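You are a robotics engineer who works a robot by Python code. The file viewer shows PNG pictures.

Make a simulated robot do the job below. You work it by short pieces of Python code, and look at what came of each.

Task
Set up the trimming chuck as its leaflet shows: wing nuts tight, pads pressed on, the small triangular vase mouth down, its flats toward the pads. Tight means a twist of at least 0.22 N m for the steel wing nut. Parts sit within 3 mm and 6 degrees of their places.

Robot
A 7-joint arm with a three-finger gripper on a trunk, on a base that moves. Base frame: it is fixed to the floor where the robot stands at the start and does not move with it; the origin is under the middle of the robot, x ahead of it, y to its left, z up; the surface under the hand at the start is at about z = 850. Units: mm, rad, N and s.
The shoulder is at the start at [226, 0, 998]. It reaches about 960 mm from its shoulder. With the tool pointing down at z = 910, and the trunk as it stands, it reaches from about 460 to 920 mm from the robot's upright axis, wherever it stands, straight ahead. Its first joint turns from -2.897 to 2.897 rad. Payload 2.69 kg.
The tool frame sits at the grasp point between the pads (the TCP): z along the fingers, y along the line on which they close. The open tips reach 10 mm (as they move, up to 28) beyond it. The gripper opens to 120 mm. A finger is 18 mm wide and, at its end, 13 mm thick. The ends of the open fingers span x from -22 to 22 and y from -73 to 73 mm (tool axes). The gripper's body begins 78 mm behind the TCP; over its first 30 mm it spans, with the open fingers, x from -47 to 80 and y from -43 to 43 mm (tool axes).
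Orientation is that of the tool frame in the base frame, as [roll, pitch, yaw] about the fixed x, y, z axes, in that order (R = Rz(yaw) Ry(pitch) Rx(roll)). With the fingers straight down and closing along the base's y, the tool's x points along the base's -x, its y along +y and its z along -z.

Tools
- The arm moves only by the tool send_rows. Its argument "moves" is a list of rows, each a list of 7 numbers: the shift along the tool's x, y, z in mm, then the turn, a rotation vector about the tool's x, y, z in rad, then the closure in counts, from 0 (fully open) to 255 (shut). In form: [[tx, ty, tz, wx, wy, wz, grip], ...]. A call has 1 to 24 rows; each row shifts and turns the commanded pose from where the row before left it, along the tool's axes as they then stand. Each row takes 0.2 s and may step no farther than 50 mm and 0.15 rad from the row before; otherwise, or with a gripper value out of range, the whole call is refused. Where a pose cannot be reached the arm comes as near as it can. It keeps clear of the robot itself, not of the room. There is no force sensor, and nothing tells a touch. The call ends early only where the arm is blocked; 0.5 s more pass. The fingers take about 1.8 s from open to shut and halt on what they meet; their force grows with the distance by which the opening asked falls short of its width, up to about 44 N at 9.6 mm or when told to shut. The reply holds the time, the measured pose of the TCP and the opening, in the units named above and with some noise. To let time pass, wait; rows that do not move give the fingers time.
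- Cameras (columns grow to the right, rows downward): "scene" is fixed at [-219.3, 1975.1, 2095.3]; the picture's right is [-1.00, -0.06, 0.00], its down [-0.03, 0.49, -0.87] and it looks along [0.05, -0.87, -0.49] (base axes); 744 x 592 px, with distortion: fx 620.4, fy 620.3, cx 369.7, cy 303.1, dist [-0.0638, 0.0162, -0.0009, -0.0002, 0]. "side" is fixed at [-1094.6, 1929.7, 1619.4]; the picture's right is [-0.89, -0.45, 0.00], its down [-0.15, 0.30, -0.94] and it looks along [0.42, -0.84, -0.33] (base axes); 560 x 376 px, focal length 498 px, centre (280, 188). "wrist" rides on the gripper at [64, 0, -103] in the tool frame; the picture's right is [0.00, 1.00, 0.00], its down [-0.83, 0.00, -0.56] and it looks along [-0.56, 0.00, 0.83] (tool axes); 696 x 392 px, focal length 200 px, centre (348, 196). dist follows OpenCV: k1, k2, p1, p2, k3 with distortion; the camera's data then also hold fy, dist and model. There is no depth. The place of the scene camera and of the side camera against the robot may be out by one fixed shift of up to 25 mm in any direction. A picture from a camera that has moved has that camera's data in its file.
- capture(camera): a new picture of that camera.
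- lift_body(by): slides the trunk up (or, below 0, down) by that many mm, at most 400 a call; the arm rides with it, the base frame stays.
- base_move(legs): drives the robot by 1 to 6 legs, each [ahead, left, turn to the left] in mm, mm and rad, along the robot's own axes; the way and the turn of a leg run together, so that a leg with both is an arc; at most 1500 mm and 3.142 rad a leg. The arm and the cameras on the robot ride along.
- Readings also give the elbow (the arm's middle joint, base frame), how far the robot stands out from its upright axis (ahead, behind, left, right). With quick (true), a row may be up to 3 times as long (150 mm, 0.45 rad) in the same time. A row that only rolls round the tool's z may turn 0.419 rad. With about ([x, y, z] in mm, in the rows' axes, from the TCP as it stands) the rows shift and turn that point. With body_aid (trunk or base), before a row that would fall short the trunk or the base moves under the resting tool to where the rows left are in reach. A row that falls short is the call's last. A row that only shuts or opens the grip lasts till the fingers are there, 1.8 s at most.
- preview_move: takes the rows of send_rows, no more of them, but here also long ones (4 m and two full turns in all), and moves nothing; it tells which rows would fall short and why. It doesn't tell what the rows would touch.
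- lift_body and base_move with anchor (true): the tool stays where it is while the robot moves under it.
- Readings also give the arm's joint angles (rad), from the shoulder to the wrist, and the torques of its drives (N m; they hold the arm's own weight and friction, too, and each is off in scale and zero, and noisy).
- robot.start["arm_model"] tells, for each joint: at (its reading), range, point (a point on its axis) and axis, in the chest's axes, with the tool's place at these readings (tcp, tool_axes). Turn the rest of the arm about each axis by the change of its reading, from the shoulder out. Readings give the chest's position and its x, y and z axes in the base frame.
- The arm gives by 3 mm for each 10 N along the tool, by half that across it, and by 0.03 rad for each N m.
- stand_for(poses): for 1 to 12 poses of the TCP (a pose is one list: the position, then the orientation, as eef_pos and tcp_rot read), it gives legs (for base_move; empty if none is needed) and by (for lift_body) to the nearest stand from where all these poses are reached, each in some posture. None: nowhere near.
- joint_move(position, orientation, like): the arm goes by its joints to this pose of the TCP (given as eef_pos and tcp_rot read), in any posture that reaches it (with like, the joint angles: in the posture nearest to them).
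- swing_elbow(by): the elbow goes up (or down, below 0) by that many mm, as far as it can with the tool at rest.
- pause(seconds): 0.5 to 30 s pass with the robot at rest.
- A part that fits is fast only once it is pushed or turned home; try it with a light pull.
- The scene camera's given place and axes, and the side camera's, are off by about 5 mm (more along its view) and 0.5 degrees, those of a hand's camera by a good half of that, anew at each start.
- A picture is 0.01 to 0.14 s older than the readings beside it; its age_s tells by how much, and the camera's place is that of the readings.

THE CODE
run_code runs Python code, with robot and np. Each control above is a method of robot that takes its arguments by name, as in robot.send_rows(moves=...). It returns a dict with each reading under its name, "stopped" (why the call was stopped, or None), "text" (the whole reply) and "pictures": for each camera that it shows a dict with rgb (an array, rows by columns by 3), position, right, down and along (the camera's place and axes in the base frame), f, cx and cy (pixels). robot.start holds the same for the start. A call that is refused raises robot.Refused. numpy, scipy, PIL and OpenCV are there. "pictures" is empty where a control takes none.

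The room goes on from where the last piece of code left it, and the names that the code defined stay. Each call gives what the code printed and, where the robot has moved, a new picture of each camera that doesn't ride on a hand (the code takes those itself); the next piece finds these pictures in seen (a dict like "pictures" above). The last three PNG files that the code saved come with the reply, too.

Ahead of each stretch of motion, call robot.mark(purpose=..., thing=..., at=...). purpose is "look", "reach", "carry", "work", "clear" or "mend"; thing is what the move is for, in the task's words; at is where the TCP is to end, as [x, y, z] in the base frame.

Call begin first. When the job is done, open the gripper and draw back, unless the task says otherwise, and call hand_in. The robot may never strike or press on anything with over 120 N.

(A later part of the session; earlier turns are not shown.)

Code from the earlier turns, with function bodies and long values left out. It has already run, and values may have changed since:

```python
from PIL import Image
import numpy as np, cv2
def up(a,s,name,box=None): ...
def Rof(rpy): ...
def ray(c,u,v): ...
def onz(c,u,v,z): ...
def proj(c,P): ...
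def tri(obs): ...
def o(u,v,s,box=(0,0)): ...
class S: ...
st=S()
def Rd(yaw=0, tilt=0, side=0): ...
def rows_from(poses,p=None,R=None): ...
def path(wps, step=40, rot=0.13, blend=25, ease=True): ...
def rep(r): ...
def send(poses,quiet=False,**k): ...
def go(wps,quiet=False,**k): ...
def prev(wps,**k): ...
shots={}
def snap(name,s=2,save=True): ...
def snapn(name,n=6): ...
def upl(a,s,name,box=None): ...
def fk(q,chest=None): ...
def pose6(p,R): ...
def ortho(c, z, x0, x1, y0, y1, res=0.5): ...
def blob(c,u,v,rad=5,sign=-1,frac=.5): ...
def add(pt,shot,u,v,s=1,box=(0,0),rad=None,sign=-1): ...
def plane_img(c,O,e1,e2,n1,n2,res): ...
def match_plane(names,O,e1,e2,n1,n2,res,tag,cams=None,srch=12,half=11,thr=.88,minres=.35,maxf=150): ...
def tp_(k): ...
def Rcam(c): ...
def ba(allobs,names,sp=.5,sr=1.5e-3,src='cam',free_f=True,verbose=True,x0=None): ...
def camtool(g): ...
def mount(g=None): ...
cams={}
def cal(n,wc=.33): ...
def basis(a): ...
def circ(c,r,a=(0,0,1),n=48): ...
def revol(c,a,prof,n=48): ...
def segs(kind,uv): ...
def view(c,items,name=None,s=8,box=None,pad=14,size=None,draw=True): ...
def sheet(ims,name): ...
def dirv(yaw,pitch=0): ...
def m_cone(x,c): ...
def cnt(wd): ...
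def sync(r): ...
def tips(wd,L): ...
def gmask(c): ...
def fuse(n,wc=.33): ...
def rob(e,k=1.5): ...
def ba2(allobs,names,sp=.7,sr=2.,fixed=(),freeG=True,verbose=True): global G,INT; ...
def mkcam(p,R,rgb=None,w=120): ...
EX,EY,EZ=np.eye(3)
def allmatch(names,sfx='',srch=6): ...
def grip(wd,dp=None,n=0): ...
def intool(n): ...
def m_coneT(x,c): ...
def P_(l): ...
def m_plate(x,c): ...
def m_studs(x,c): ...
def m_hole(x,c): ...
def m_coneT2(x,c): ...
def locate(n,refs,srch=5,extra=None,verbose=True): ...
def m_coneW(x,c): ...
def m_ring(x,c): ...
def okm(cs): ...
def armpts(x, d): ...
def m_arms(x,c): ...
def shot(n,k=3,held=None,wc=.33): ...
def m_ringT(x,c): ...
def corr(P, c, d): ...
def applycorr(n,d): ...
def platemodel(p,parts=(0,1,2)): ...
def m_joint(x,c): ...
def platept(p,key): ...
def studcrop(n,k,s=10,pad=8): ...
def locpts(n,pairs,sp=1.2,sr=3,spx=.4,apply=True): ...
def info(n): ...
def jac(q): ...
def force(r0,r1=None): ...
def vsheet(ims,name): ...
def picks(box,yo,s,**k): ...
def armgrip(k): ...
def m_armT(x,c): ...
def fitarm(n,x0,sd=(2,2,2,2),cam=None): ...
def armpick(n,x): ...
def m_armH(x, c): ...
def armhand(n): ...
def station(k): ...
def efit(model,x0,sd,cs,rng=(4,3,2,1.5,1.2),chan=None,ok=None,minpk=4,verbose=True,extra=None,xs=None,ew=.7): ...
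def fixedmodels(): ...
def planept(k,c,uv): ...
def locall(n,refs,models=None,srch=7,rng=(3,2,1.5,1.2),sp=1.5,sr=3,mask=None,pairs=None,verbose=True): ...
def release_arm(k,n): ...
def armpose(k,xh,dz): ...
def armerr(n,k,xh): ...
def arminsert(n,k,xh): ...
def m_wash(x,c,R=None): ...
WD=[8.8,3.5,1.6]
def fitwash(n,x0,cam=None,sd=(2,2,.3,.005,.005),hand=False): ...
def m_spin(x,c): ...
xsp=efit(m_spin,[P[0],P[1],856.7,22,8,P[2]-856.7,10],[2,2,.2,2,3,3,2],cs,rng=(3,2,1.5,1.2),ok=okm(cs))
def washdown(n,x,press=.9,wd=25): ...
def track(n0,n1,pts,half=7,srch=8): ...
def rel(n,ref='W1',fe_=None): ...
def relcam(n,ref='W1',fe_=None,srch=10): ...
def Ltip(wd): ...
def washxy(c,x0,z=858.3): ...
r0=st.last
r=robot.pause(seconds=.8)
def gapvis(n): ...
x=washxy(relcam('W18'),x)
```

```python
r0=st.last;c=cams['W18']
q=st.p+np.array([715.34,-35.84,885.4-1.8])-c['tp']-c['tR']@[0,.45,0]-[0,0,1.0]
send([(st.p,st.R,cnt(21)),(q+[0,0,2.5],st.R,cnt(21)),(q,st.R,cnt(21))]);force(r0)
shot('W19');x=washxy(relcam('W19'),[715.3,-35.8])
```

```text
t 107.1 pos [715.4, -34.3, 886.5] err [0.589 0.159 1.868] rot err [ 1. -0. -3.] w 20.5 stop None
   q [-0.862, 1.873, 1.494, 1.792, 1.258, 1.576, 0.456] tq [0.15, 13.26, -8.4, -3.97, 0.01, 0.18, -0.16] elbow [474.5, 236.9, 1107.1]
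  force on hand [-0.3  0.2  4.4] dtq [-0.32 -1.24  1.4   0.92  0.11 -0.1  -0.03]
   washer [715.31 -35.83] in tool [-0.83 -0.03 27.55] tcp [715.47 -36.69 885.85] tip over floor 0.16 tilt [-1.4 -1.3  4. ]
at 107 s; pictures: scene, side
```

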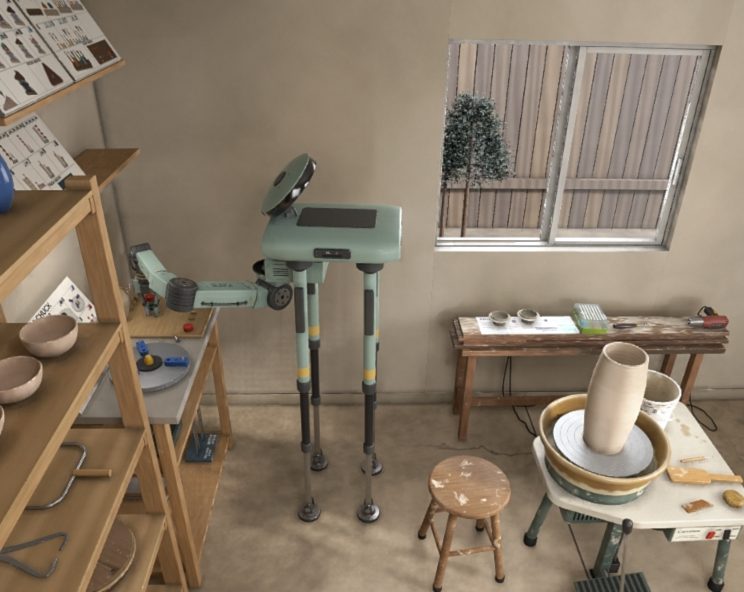

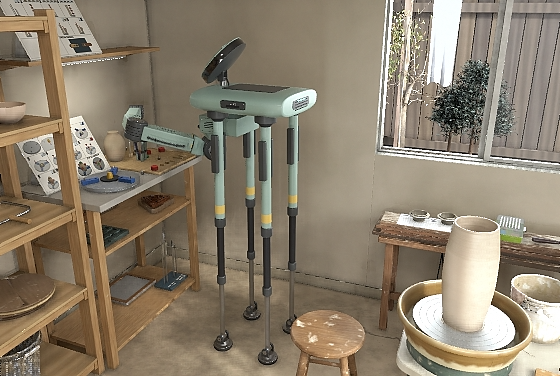

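```python
q=st.p+[0,.5,-.7]
send([(q,st.R,st.g),(q,st.R,220)]);force(r0)
shot('W20')
send([(st.p+[0,0,3],st.R,st.g),(st.p+[0,0,7.5],st.R,st.g)])
shot('W21')
x=washxy(relcam('W20'),x);x=washxy(relcam('W21'),x)
sheet([view(intool(n),tips(shots[n]['w'],27),s=12,box=(320,130,390,190)) for n in ['W20','W21']],'b.png')
```

```text
t 107.8 pos [714.5, -33.7, 885.4] err [-0.311  0.259  1.468] rot err [ 1. -0. -3.] w 16.8 stop None
   q [-0.86, 1.873, 1.496, 1.791, 1.258, 1.576, 0.457] tq [-0.38, 13.06, -7.75, -4.42, 0.22, 0.19, -0.14] elbow [474.5, 236.9, 1107.1]
  force on hand [-1.1 -0.6  5.6] dtq [-0.85 -1.44  2.05  0.47  0.32 -0.09 -0.01]
t 108.6 pos [713.9, -32.7, 891.4] err [-0.911  1.259 -0.032] rot err [ 1. -1. -4.] w 16.3 stop None
   q [-0.867, 1.88, 1.484, 1.791, 1.251, 1.583, 0.459] tq [0.59, 14.13, -9.46, -4.42, -0.14, 0.29, -0.1] elbow [473.4, 234.8, 1109.3]
   washer [715.22 -35.81] in tool [-0.32  0.61 27.14] tcp [715.92 -36.06 885.44] tip over floor -0.04 tilt [-1.3 -1.6  3.3]
   washer [715.33 -35.44] in tool [ 0.79 -0.49 32.84] tcp [714.73 -34.8  891.14] tip over floor 5.7 tilt [-0.  -1.8  4.2]
at 109 s; pictures: scene, side, b.png
```

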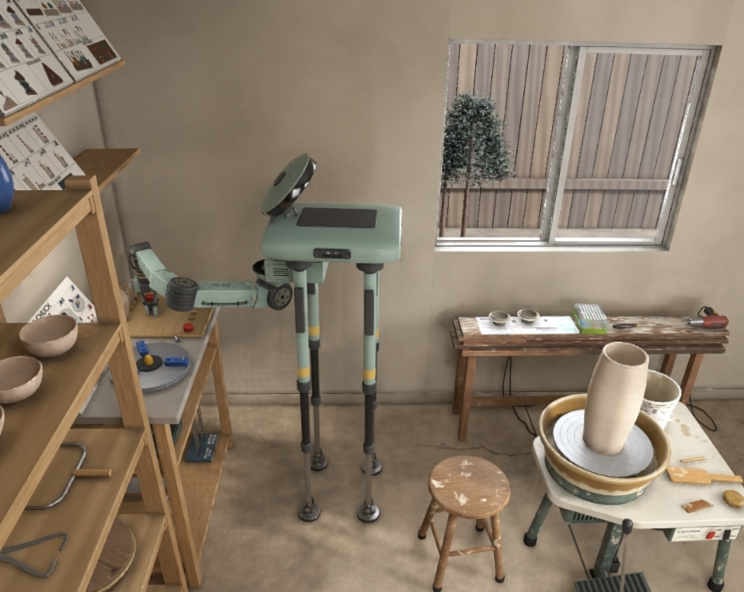

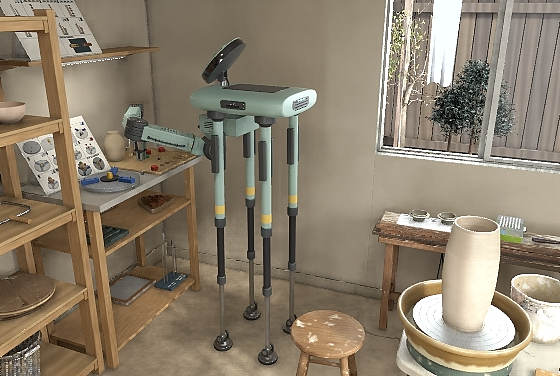

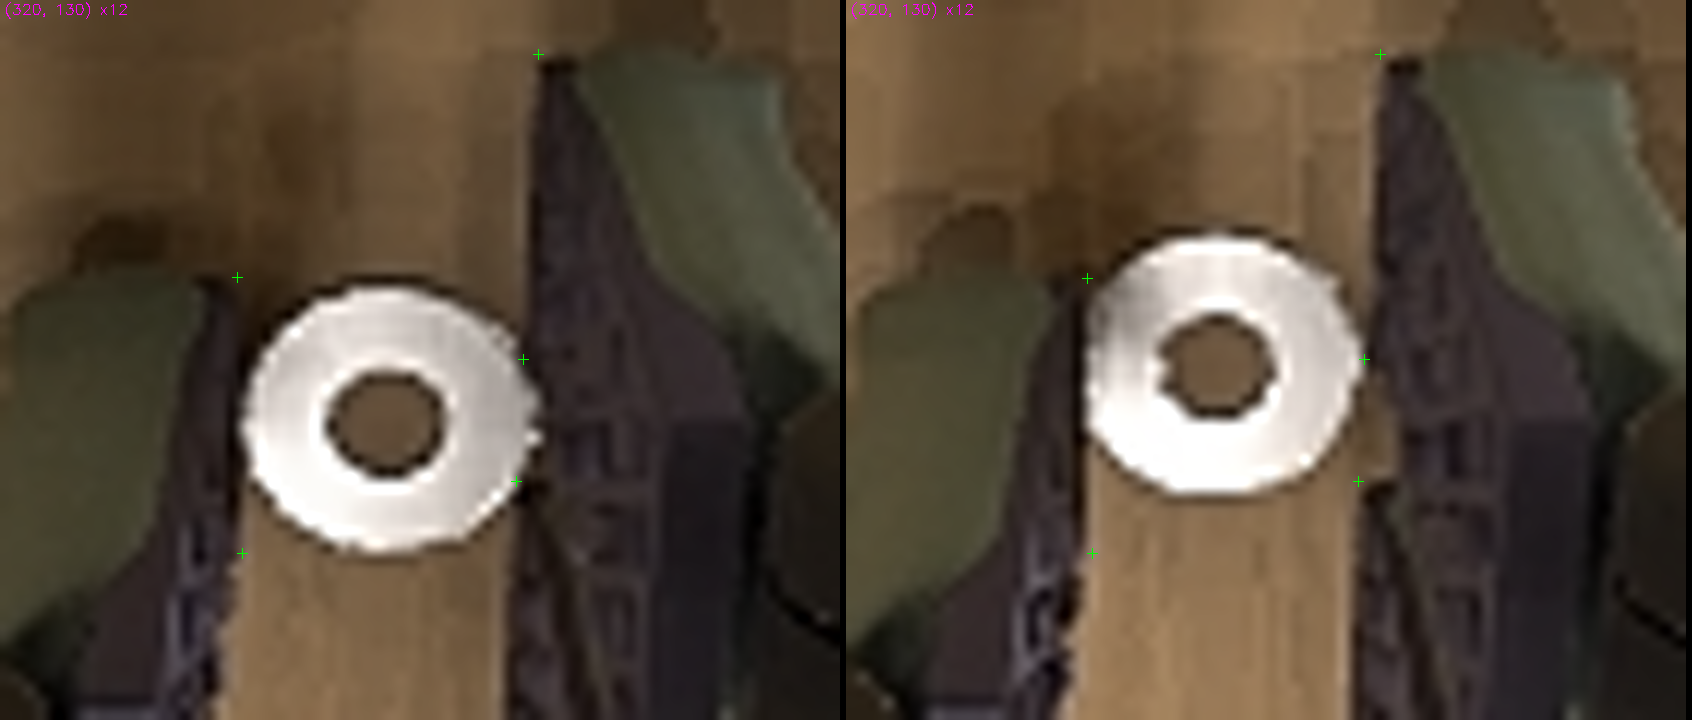

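```python
def boxpts(cx,cy,yaw,l,w_,z0,z1):
    u=dirv(yaw);v=np.cross(EZ,u);C=np.array([cx,cy,0.])
    return np.array([C+a*l/2*u+b*w_/2*v+z*EZ for z in(z1,z0) for a,b in[(-1,-1),(1,-1),(1,1),(-1,1)]])
for uv in [(680,203),(641,282),(603,356)]: print(onz(cams['A3'],*o(*uv,2),864))
def m_rests(x,c):
    L=[];v=np.cross(EZ,dirv(x[2]))
    for k in(-1,0,1):
        B=boxpts(x[0]+k*x[3]*v[0],x[1]+k*x[3]*v[1],x[2],x[4],x[5],856.7,x[6]);L+=[('hull',B),('loop',B[:4])]
    return L
for n in ['W0']: fuse(n);locall(n,[],models=m_spin(xsp,None),sp=2,sr=2)
cs=[cams[n] for n in ['A3','M1','C1','W0','B11','C5','B13','M3','M4']]
xre=efit(m_rests,[555,-55,3.5,44,24,8,864],[2,2,1,2,2,1,2],cs,rng=(3,2,1.5,1.2),ok=okm(cs),minpk=10)
vsheet([view(cams[n],m_rests(xre,None),size=900,pad=6) for n in ['M1','C1','W0']][:2],'a.png');view(cams['W0'],m_rests(xre,None),'b.png',size=1000,pad=6);
```

```text
[ 559.959 -101.503  864.   ]
[556.13  -57.265 864.   ]
[553.058 -13.753 864.   ]
matches 0 pts-only d [0. 0. 0. 0. 0. 0.] joint d [-0.34 -1.97  0.09 -0.35  0.52 -0.08] med None
W0 tp [709.59 -33.21 898.08] vs cmd [-1.51  0.49  0.68] [1.1 3.2 0.3] vs tcp [-0.1 -2.2 -0.2] vs cam [ 0.6 -4.2 -0.2]
fit [557.15  -57.092   4.452  44.227  23.392   7.704 864.675] 
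  sd [0.038 0.02  0.054 0.022 0.074 0.039 0.042] n 2587 medres 0.31
at 109 s; pictures: a.png, b.png
```

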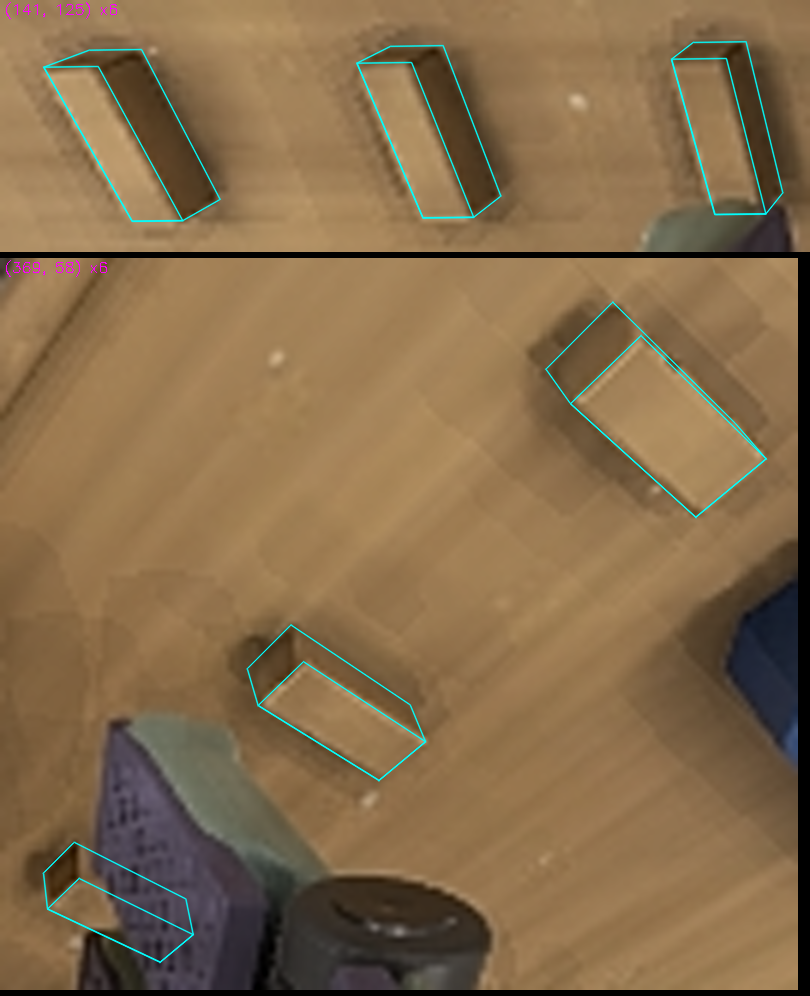

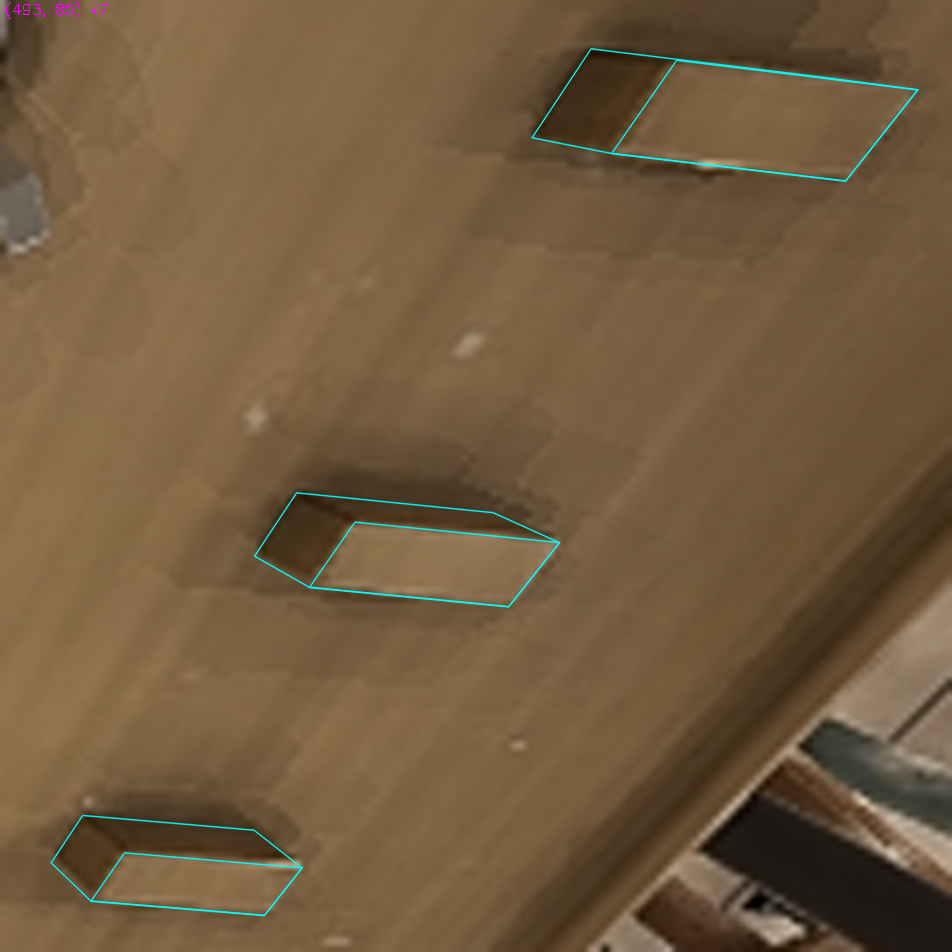

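```python
c=shot('X0'); info('X0')
upl(c['rgb'],2.5,'a.png')
print(st.p,st.g,st.last['text'])
upl(cams['W0']['rgb'],2.5,'b.png')
upl(cams['w0']['rgb'],2.5,'c.png')
print(list(cams.keys()))
```

```text
X0 tp [714.07 -33.02 891.5 ] vs cmd [-0.74  0.94  0.06] [-0.1 -0.9 -1.4] vs tcp [ 0.2 -0.3  0.1] vs cam [ 0.6 -0.6 -0.2]
[714.811 -33.959 891.432] 220 clock: 108.6
eef_pos: [713.9, -32.7, 891.4]
tcp_rot: [-3.14, 0.001, -1.4]
gripper_width: 16.3
joint angles: [-0.867, 1.88, 1.484, 1.791, 1.251, 1.583, 0.459]
joint torques: [0.59, 14.13, -9.46, -4.42, -0.14, 0.29, -0.1]
elbow: [473.4, 234.8, 1109.3]
joints allow a turn about the tool's z of: [2.618, -3.491]
trunk travel left (down, up): [-575.0, 38.0]
robot x, y, heading: [-1.7, 0.5, 0.001]
stands out: [764.0, 306.0, 310.0, 306.0]
chest position: [126.3, 0.3, 999.4]
chest axes: [[1.0, 0.0, 0.0001], [0.0, 1.0, 0.0], [-0.0001, 0.0, 1.0]]
['w0', 'L1', 'A1', 'A2', 'A3', 'C1', 'C2', 'C3', 'C4', 'C5', 'C6', 'C7', 'C8', 'C9', 'M0', 'M1', 'M2', 'M3', 'M4', 'M5', 'B0', 'B1', 'B2', 'B3', 'B4', 'B5', 'B6', 'B7', 'B8', 'B9', 'B9a', 'B9b', 'B10', 'B11', 'B12', 'B13', 'B13a', 'B13b', 'B14', 'W0', 'W1', 'W2', 'W3', 'W4', 'W5', 'W6', 'W7', 'W8', 'W9', 'W9b', 'W10', 'W11', 'W12', 'W13', 'W14', 'W15', 'W16', 'W17', 'W18', 'W19', 'W20', 'W21', 'X0']
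at 109 s; pictures: a.png, b.png, c.png
```

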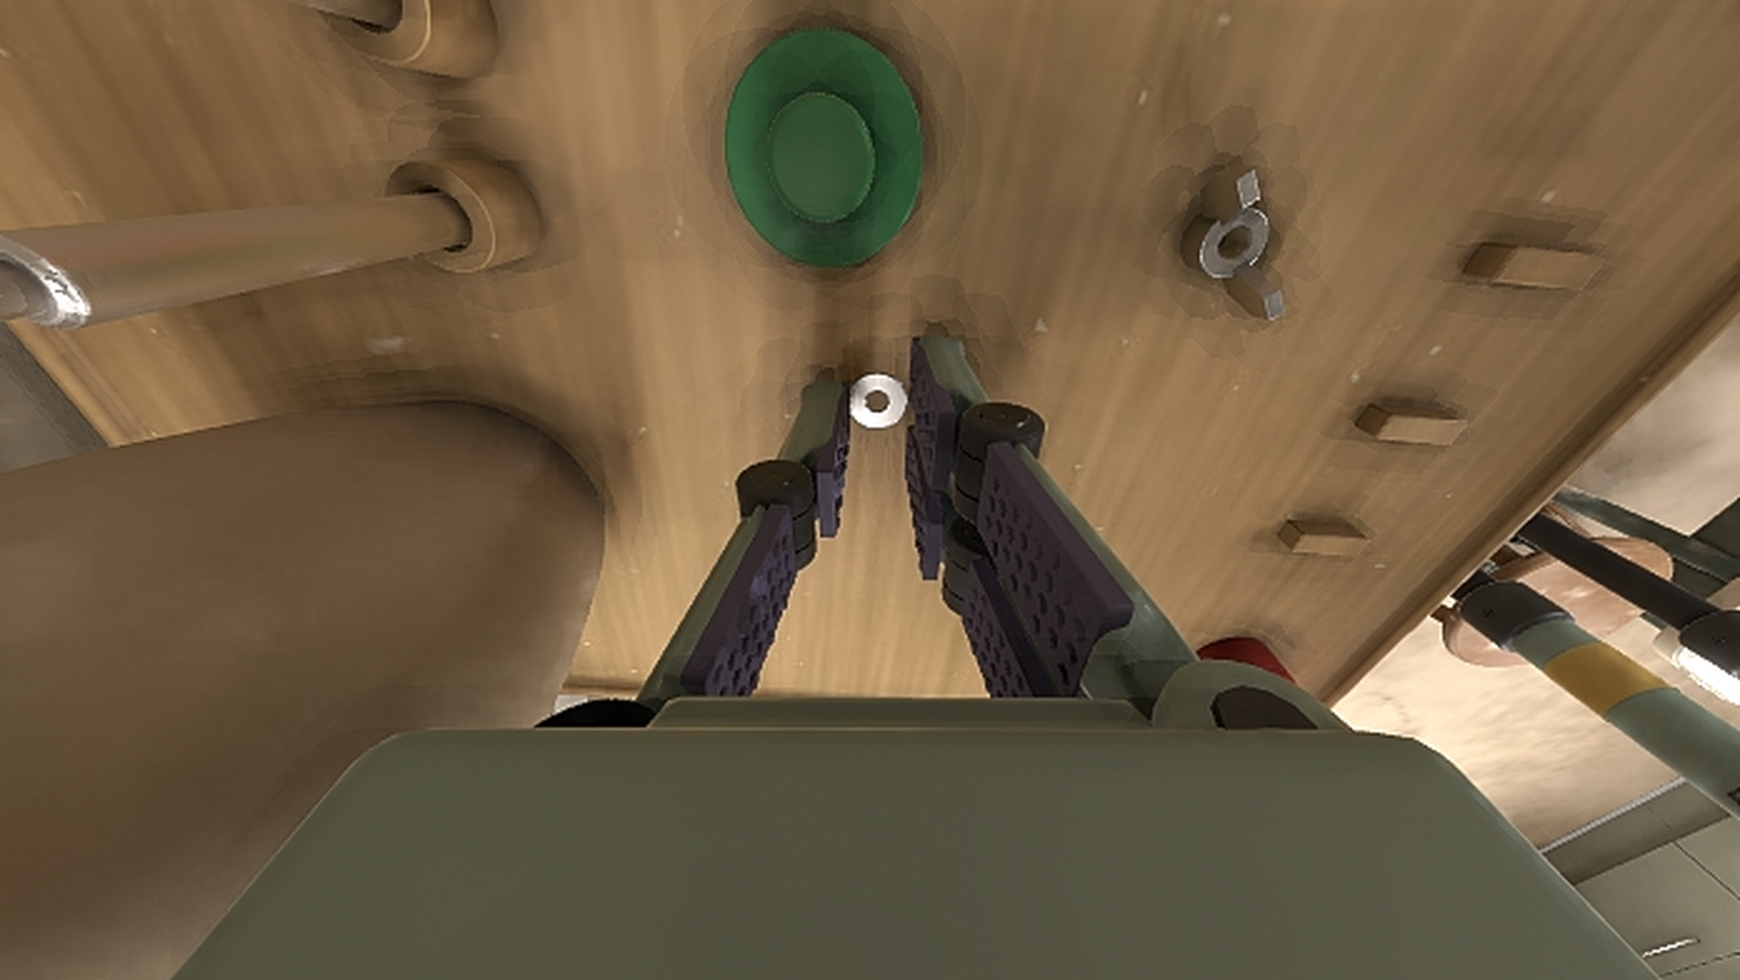

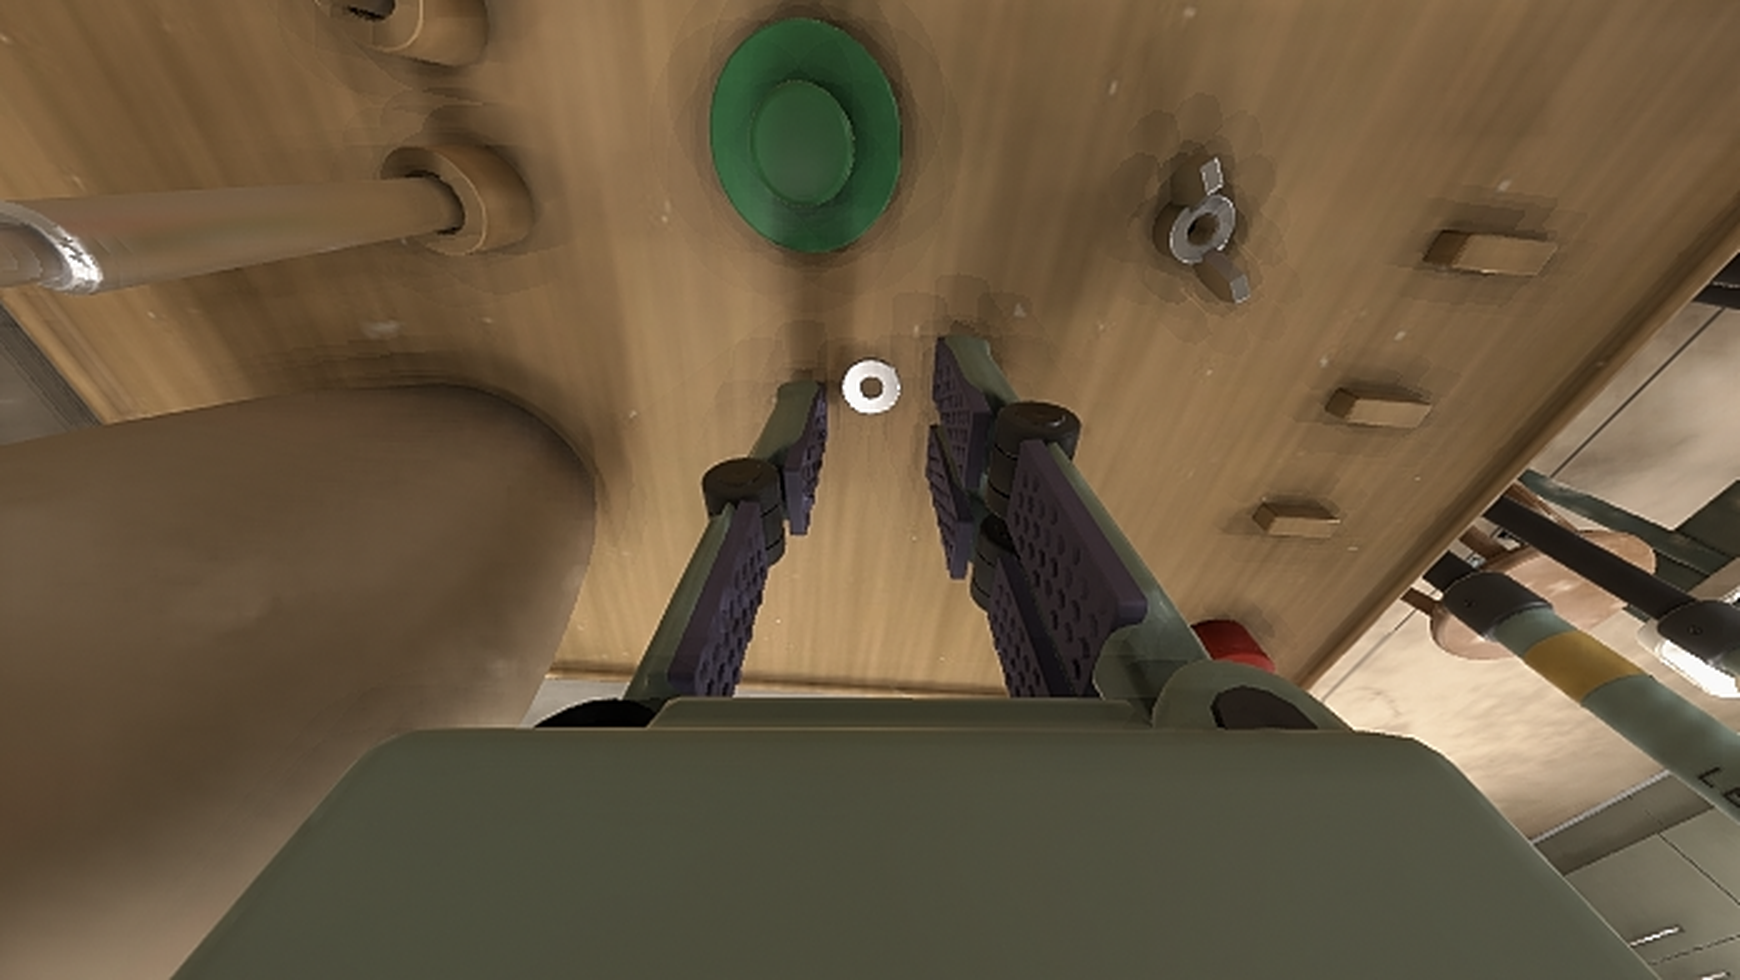

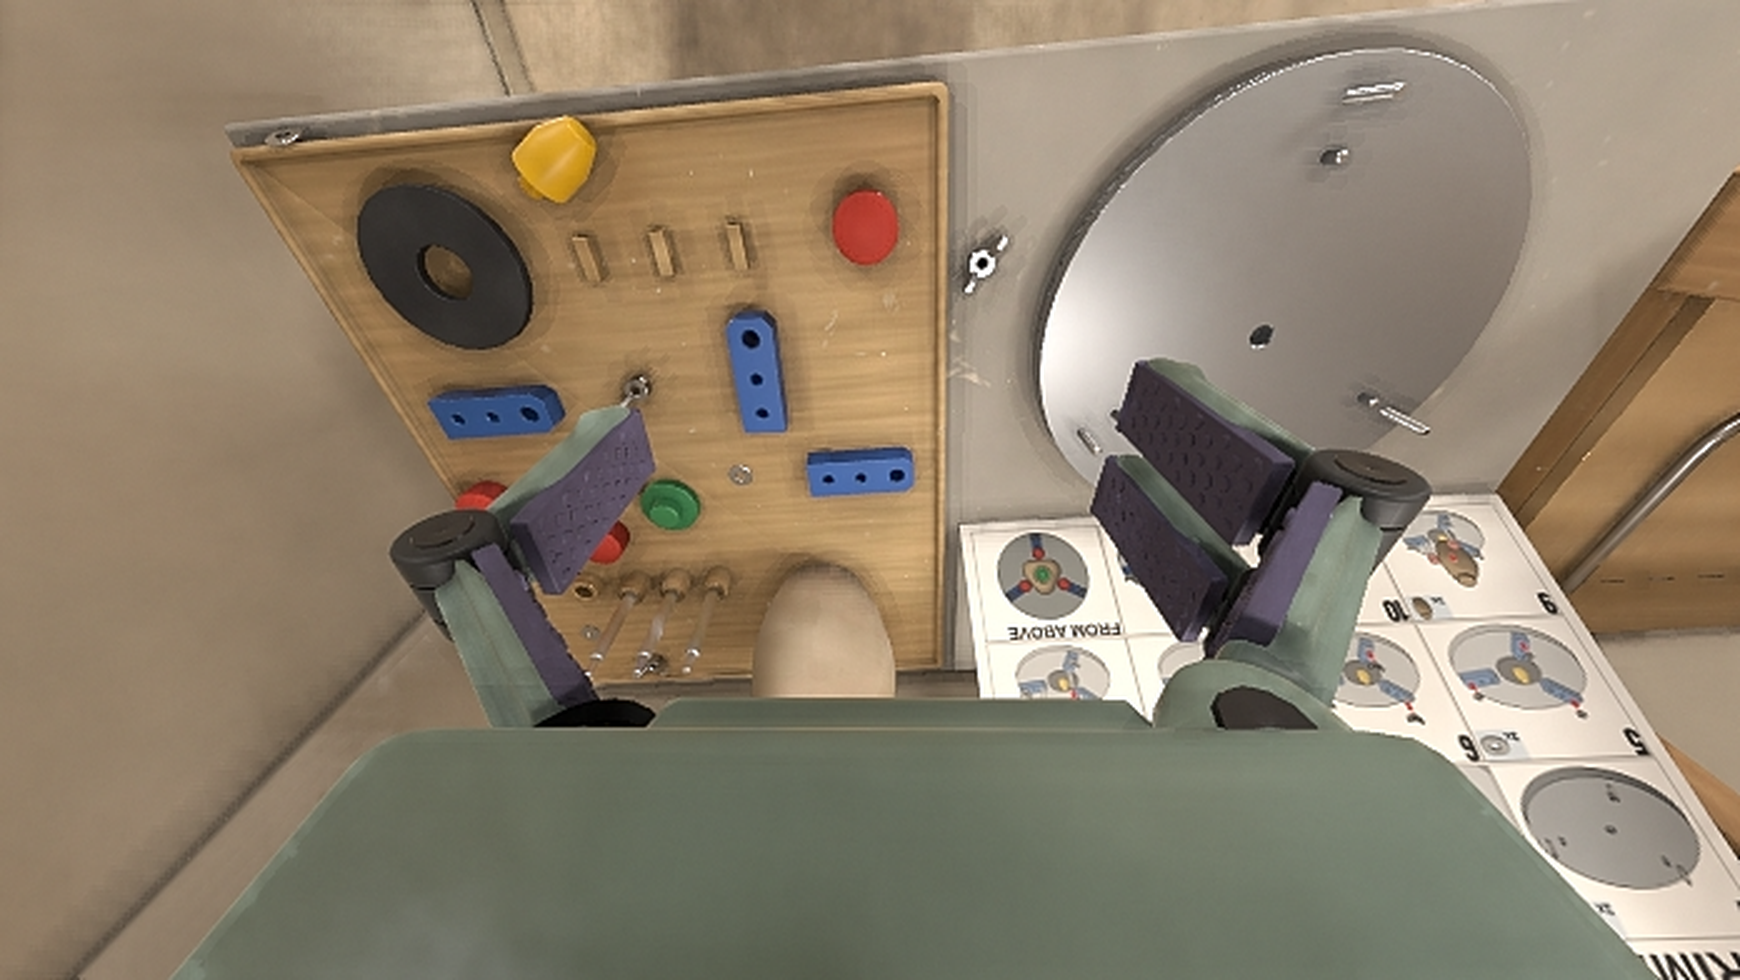

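```python
locall('X0',[],models=m_spin(xsp,None)+m_rests(xre,None))
c=cams['X0']; xw=washxy(c,[715.3,-35.4])
print(xre)
im=view(c,m_rests(xre,None)+m_spin(xsp,None),s=4,pad=10);Image.fromarray(im).save('a.png')
upl(c['rgb'],12,'b.png',(300,115,420,235))
```

```text
matches 0 pts-only d [0. 0. 0. 0. 0. 0.] joint d [ 0.4  -1.7   0.16  1.39 -1.76 -2.22] med None
X0 tp [714.47 -34.72 891.66] vs cmd [-0.34 -0.76  0.23] [ 1.3 -2.7 -3.6] vs tcp [ 0.6 -2.   0.3] vs cam [ 1.  -2.3  0. ]
   washer [715.12 -35.12] in tool [ 0.53 -0.47 33.36] tcp [714.47 -34.72 891.66] tip over floor 6.22 tilt [ 2.9 -0.8  3.6]
[557.15  -57.092   4.452  44.227  23.392   7.704 864.675]
at 109 s; pictures: a.png, b.png
```

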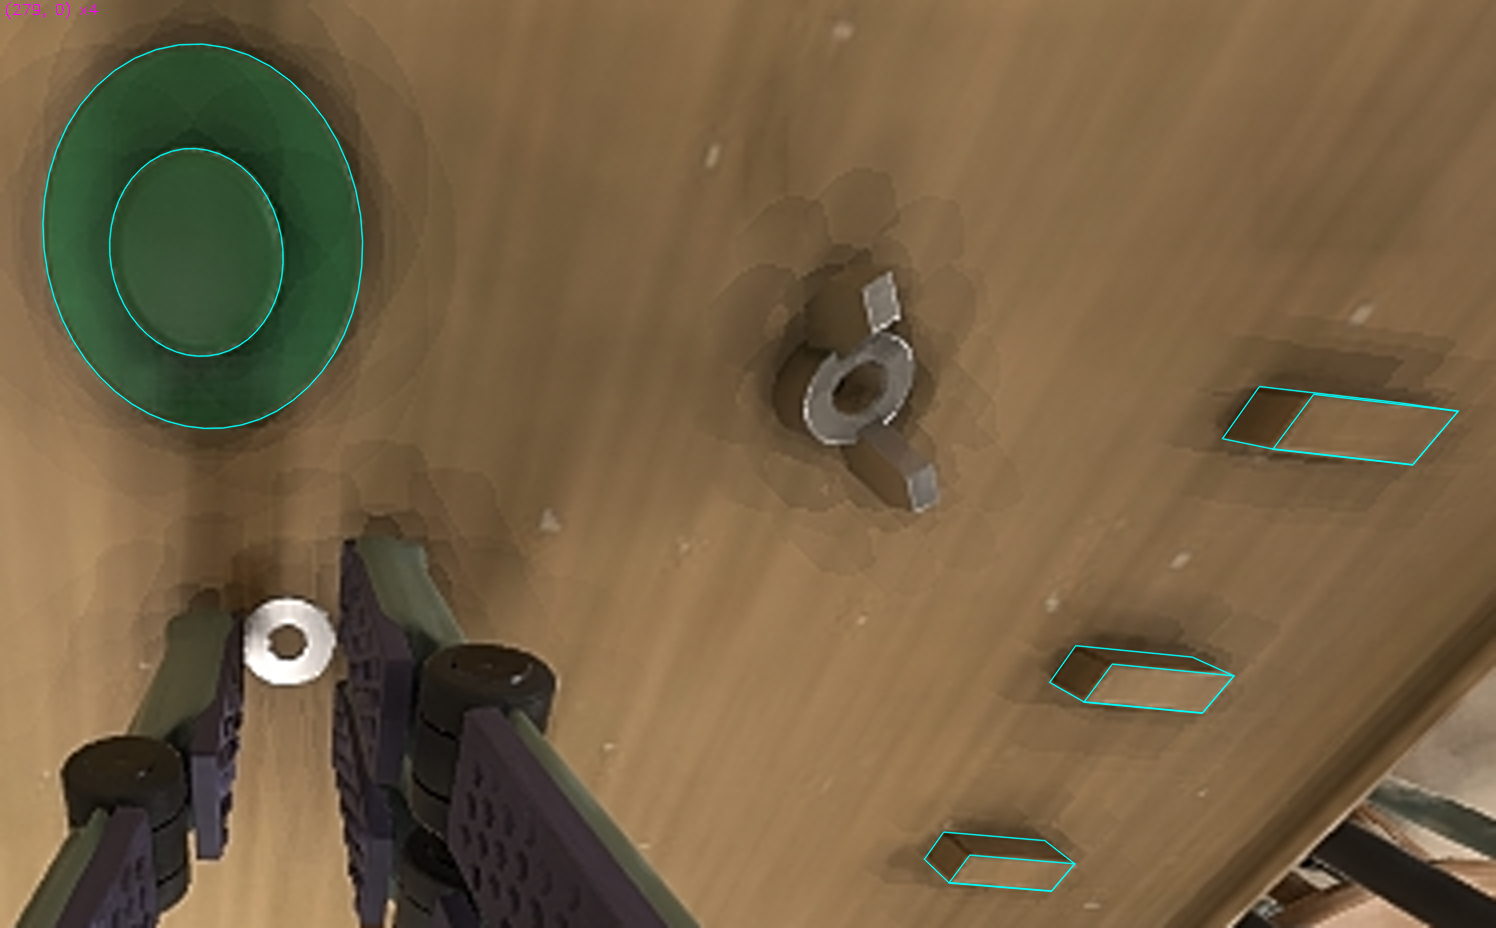

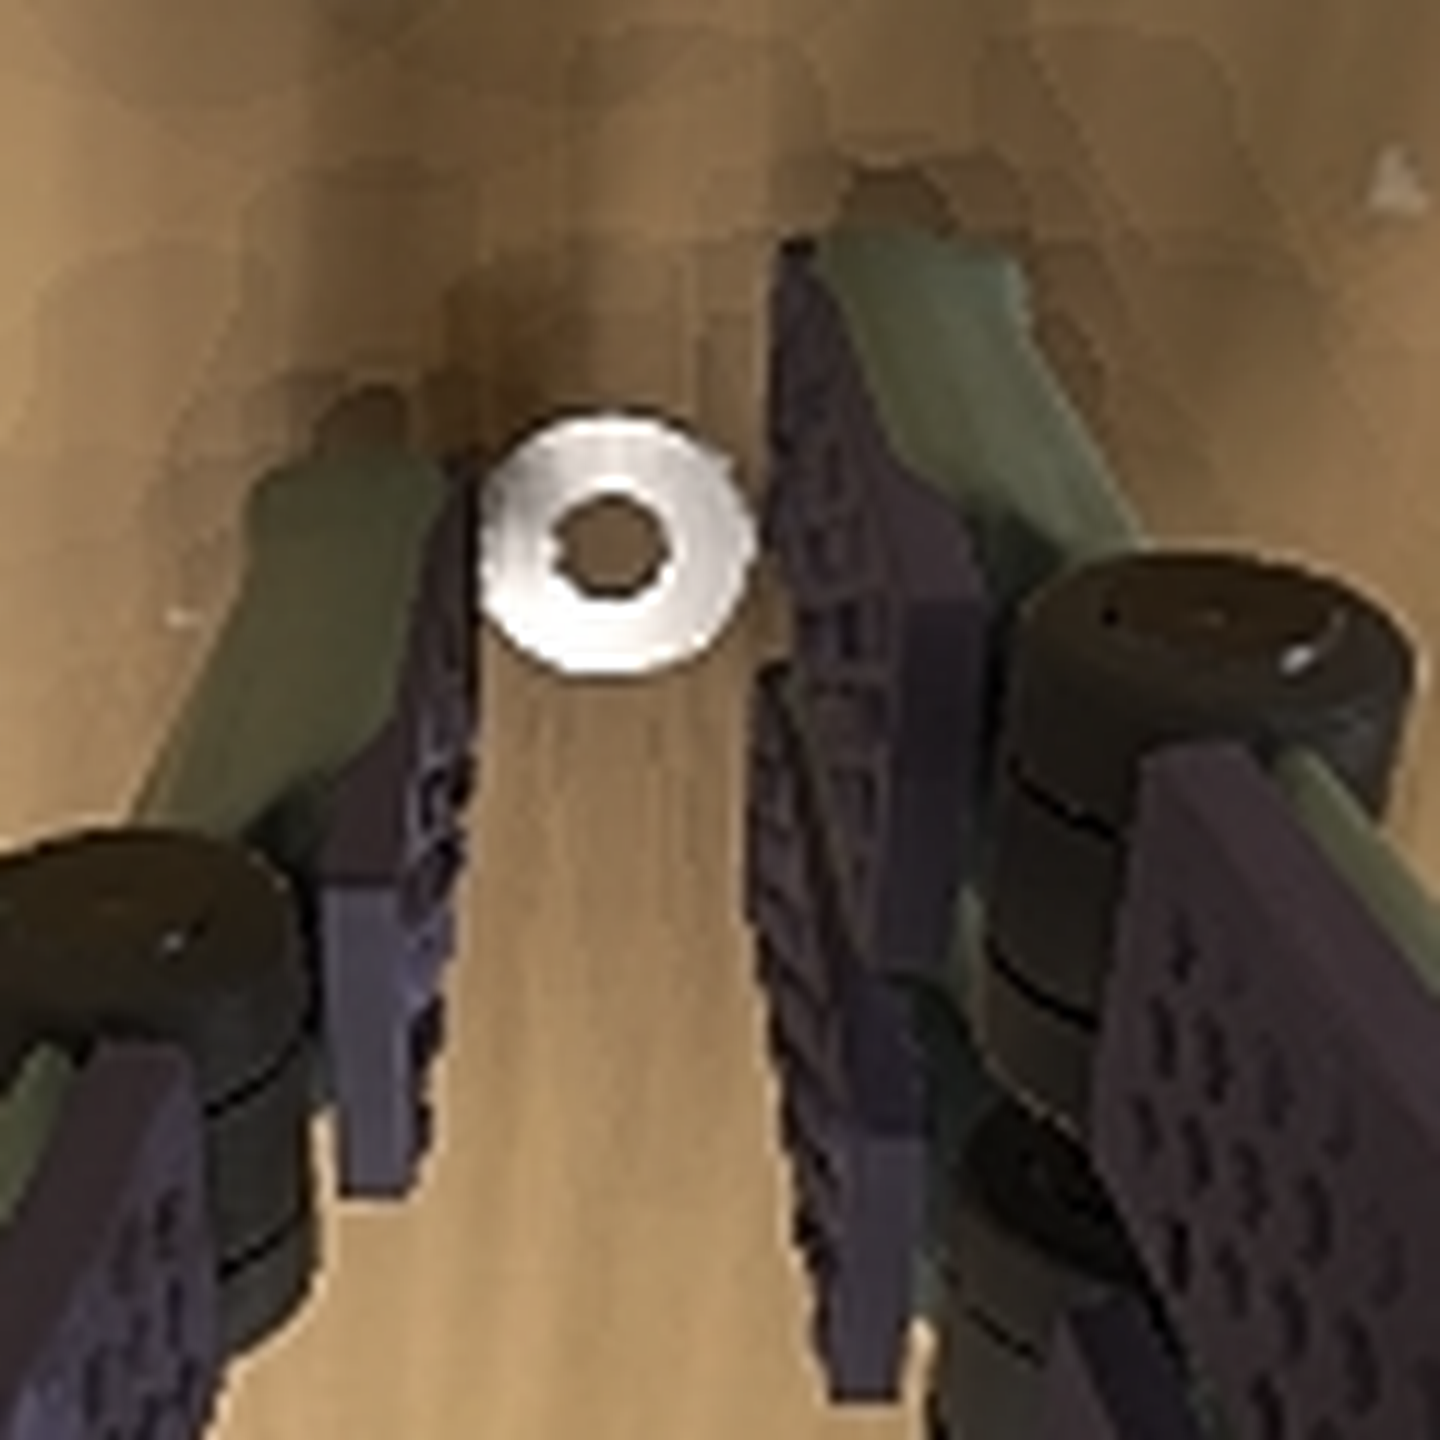

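```python
ur=dirv(4.45);vr=np.cross(EZ,ur)
RC=[np.array([557.15,-57.09,864.7])+k*44.23*vr for k in(-1,0,1)]
E3=RC[2]+11.85*ur   # end face of rest 3
r_free=st.last
zf=884.2
p0=np.r_[(st.p+np.array([.65,-.4,0]))[:2],zf]
pe=np.r_[(E3+11*ur)[:2],zf];pm=np.r_[(E3+45*ur)[:2],zf]
robot.mark(purpose='carry',thing='washer',at=[float(v) for v in pe])
ps=path([(p0,None,None)],step=4)
sp,sR=st.p,st.R;st.p=p0
ps+=path([(pm,Rd(4.45),None),(pe,None,None)],step=10,rot=.125,blend=15)
st.p=sp
print(len(ps));r=send(ps)
c=shot('X1');locall('X1',[],models=m_rests(xre,None))
upl(c['rgb'],2.5,'a.png');upl(c['rgb'],10,'b.png',(280,90,420,220))
```

```text
21
t 113.0 pos [576.2, -11.6, 887.6] err [-0.299 -0.38   3.4  ] rot err [-2. -1. -2.] w 17.1 stop None
   q [-1.122, 1.707, 1.26, 2.26, 1.265, 1.716, 1.883] tq [0.46, 10.79, -7.3, -3.57, -0.43, 0.35, -0.11] elbow [407.6, 305.1, 1059.2]
matches 0 pts-only d [0. 0. 0. 0. 0. 0.] joint d [ 0.68 -0.65  0.71 -1.01  0.   -0.32] med None
X1 tp [576.93 -11.21 886.48] vs cmd [0.43 0.01 2.28] [-2.7 -0.6 -1.5] vs tcp [ 0.7  0.4 -1.1] vs cam [ 0.9 -2.3  1. ]
at 113 s; pictures: scene, side, a.png, b.png
```

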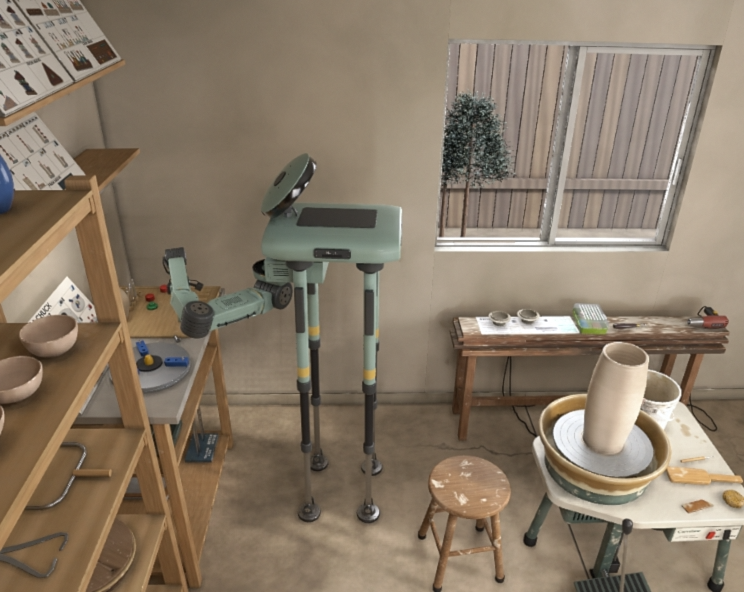

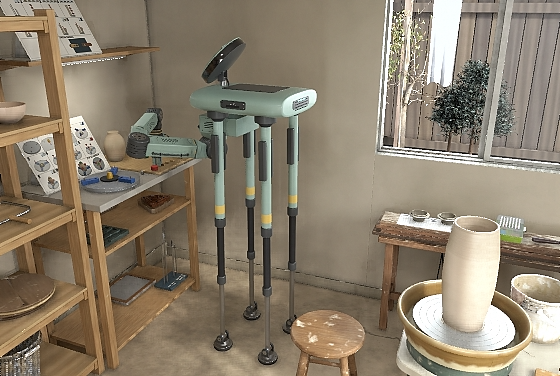

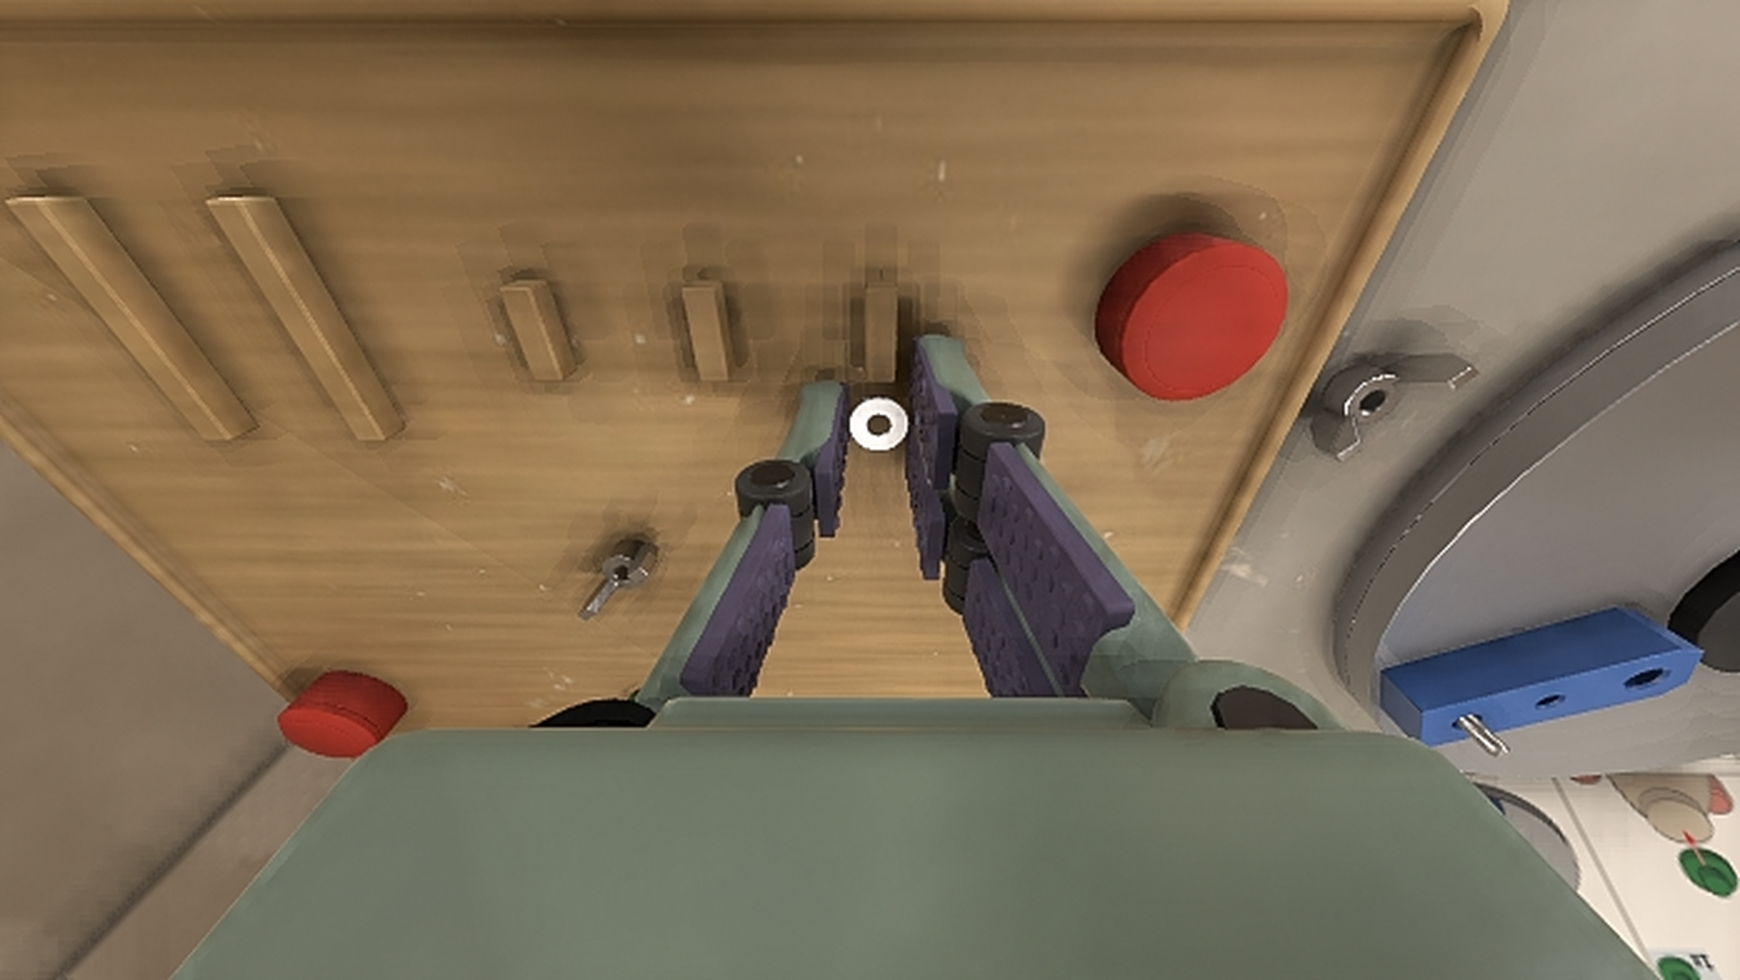

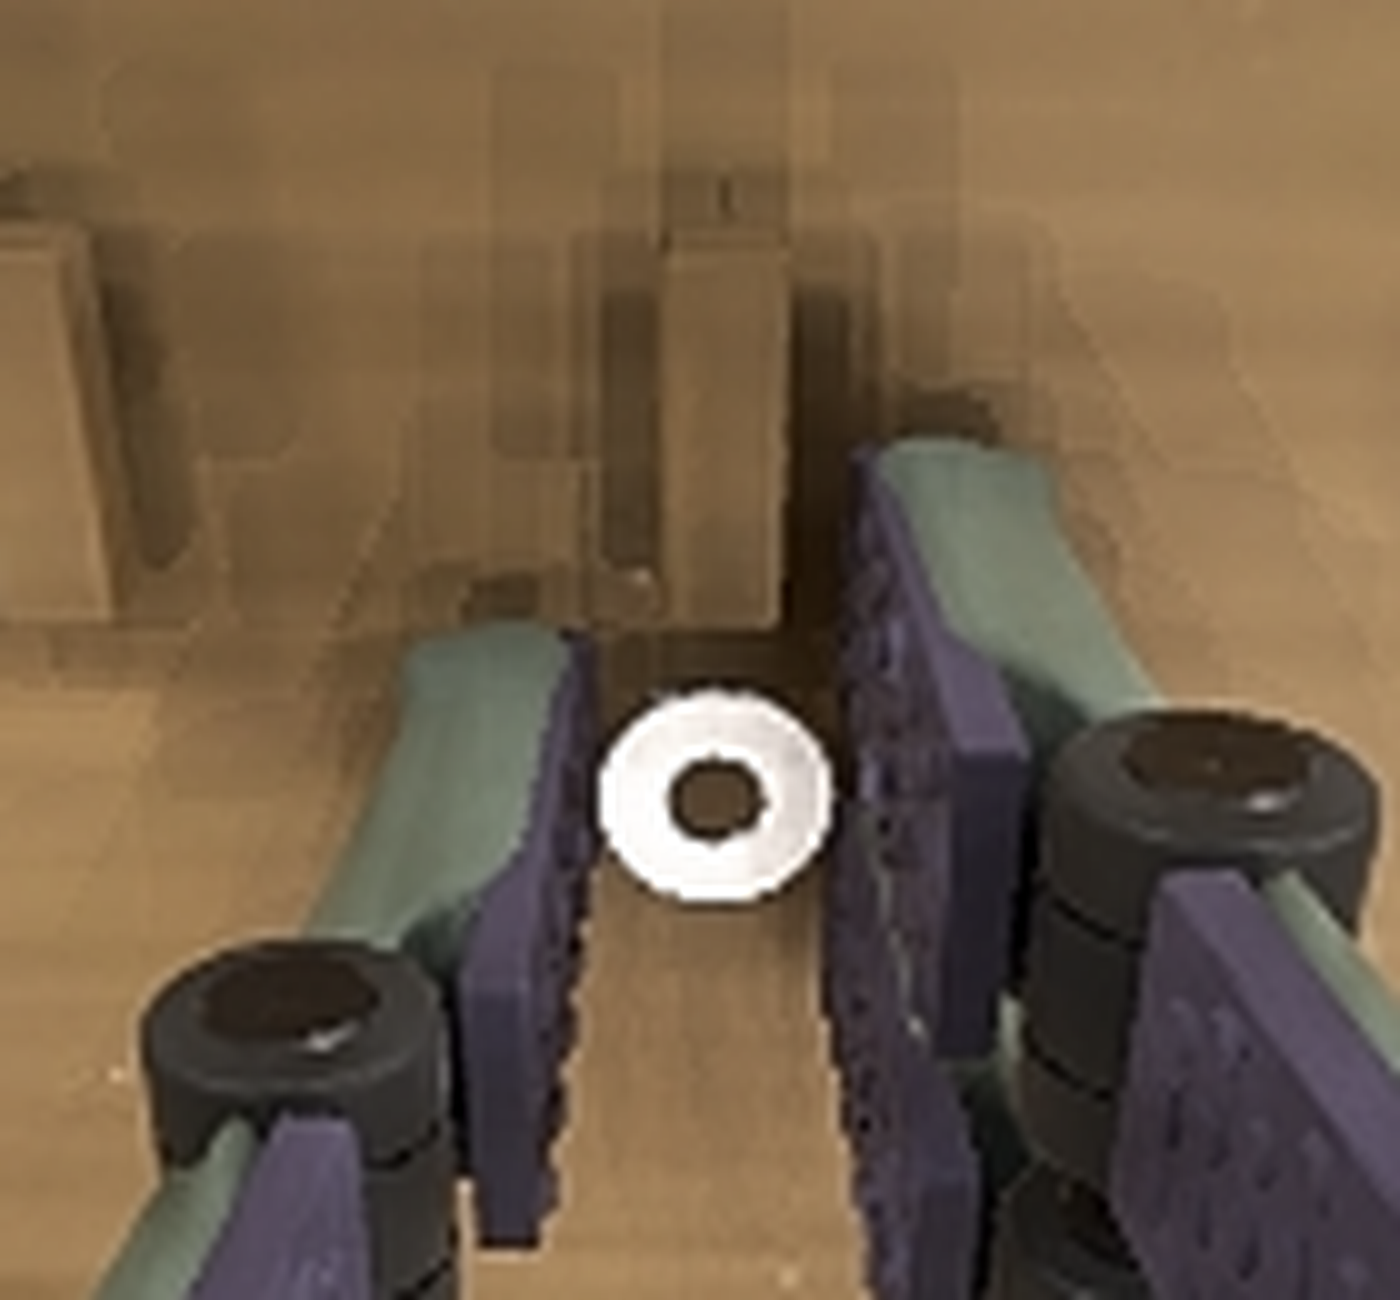

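```python
print(shots['X1']['w'],shots['X1']['tcp'],shots['X0']['w'])
for i in range(6):
    r=robot.capture(camera='wrist');print(r.get('gripper_width'),r.get('eef_pos'),r.get('joint torques'))
x,im=fitwash('X1',[577,-11.2,858.3,0,0],sd=(2,2,1,.1,.1));print(cams['X1']['tR'].T@(x[:3]-cams['X1']['tp']),WD)
Image.fromarray(im).save('a.png')
im=view(cams['X1'],m_rests(xre,None),s=7,pad=10);Image.fromarray(im).save('b.png')
```

```text
17.1 [576.2 -11.6 887.6] 16.3
None None None
None None None
None None None
None None None
None None None
None None None
fit [575.919 -10.167 858.24    0.053   0.02 ] 
  sd [0.442 0.181 0.934 0.057 0.074] n 62 medres 0.36
[ 0.936  1.197 28.236] [8.8, 3.5, 1.6]
at 113 s; pictures: a.png, b.png
```

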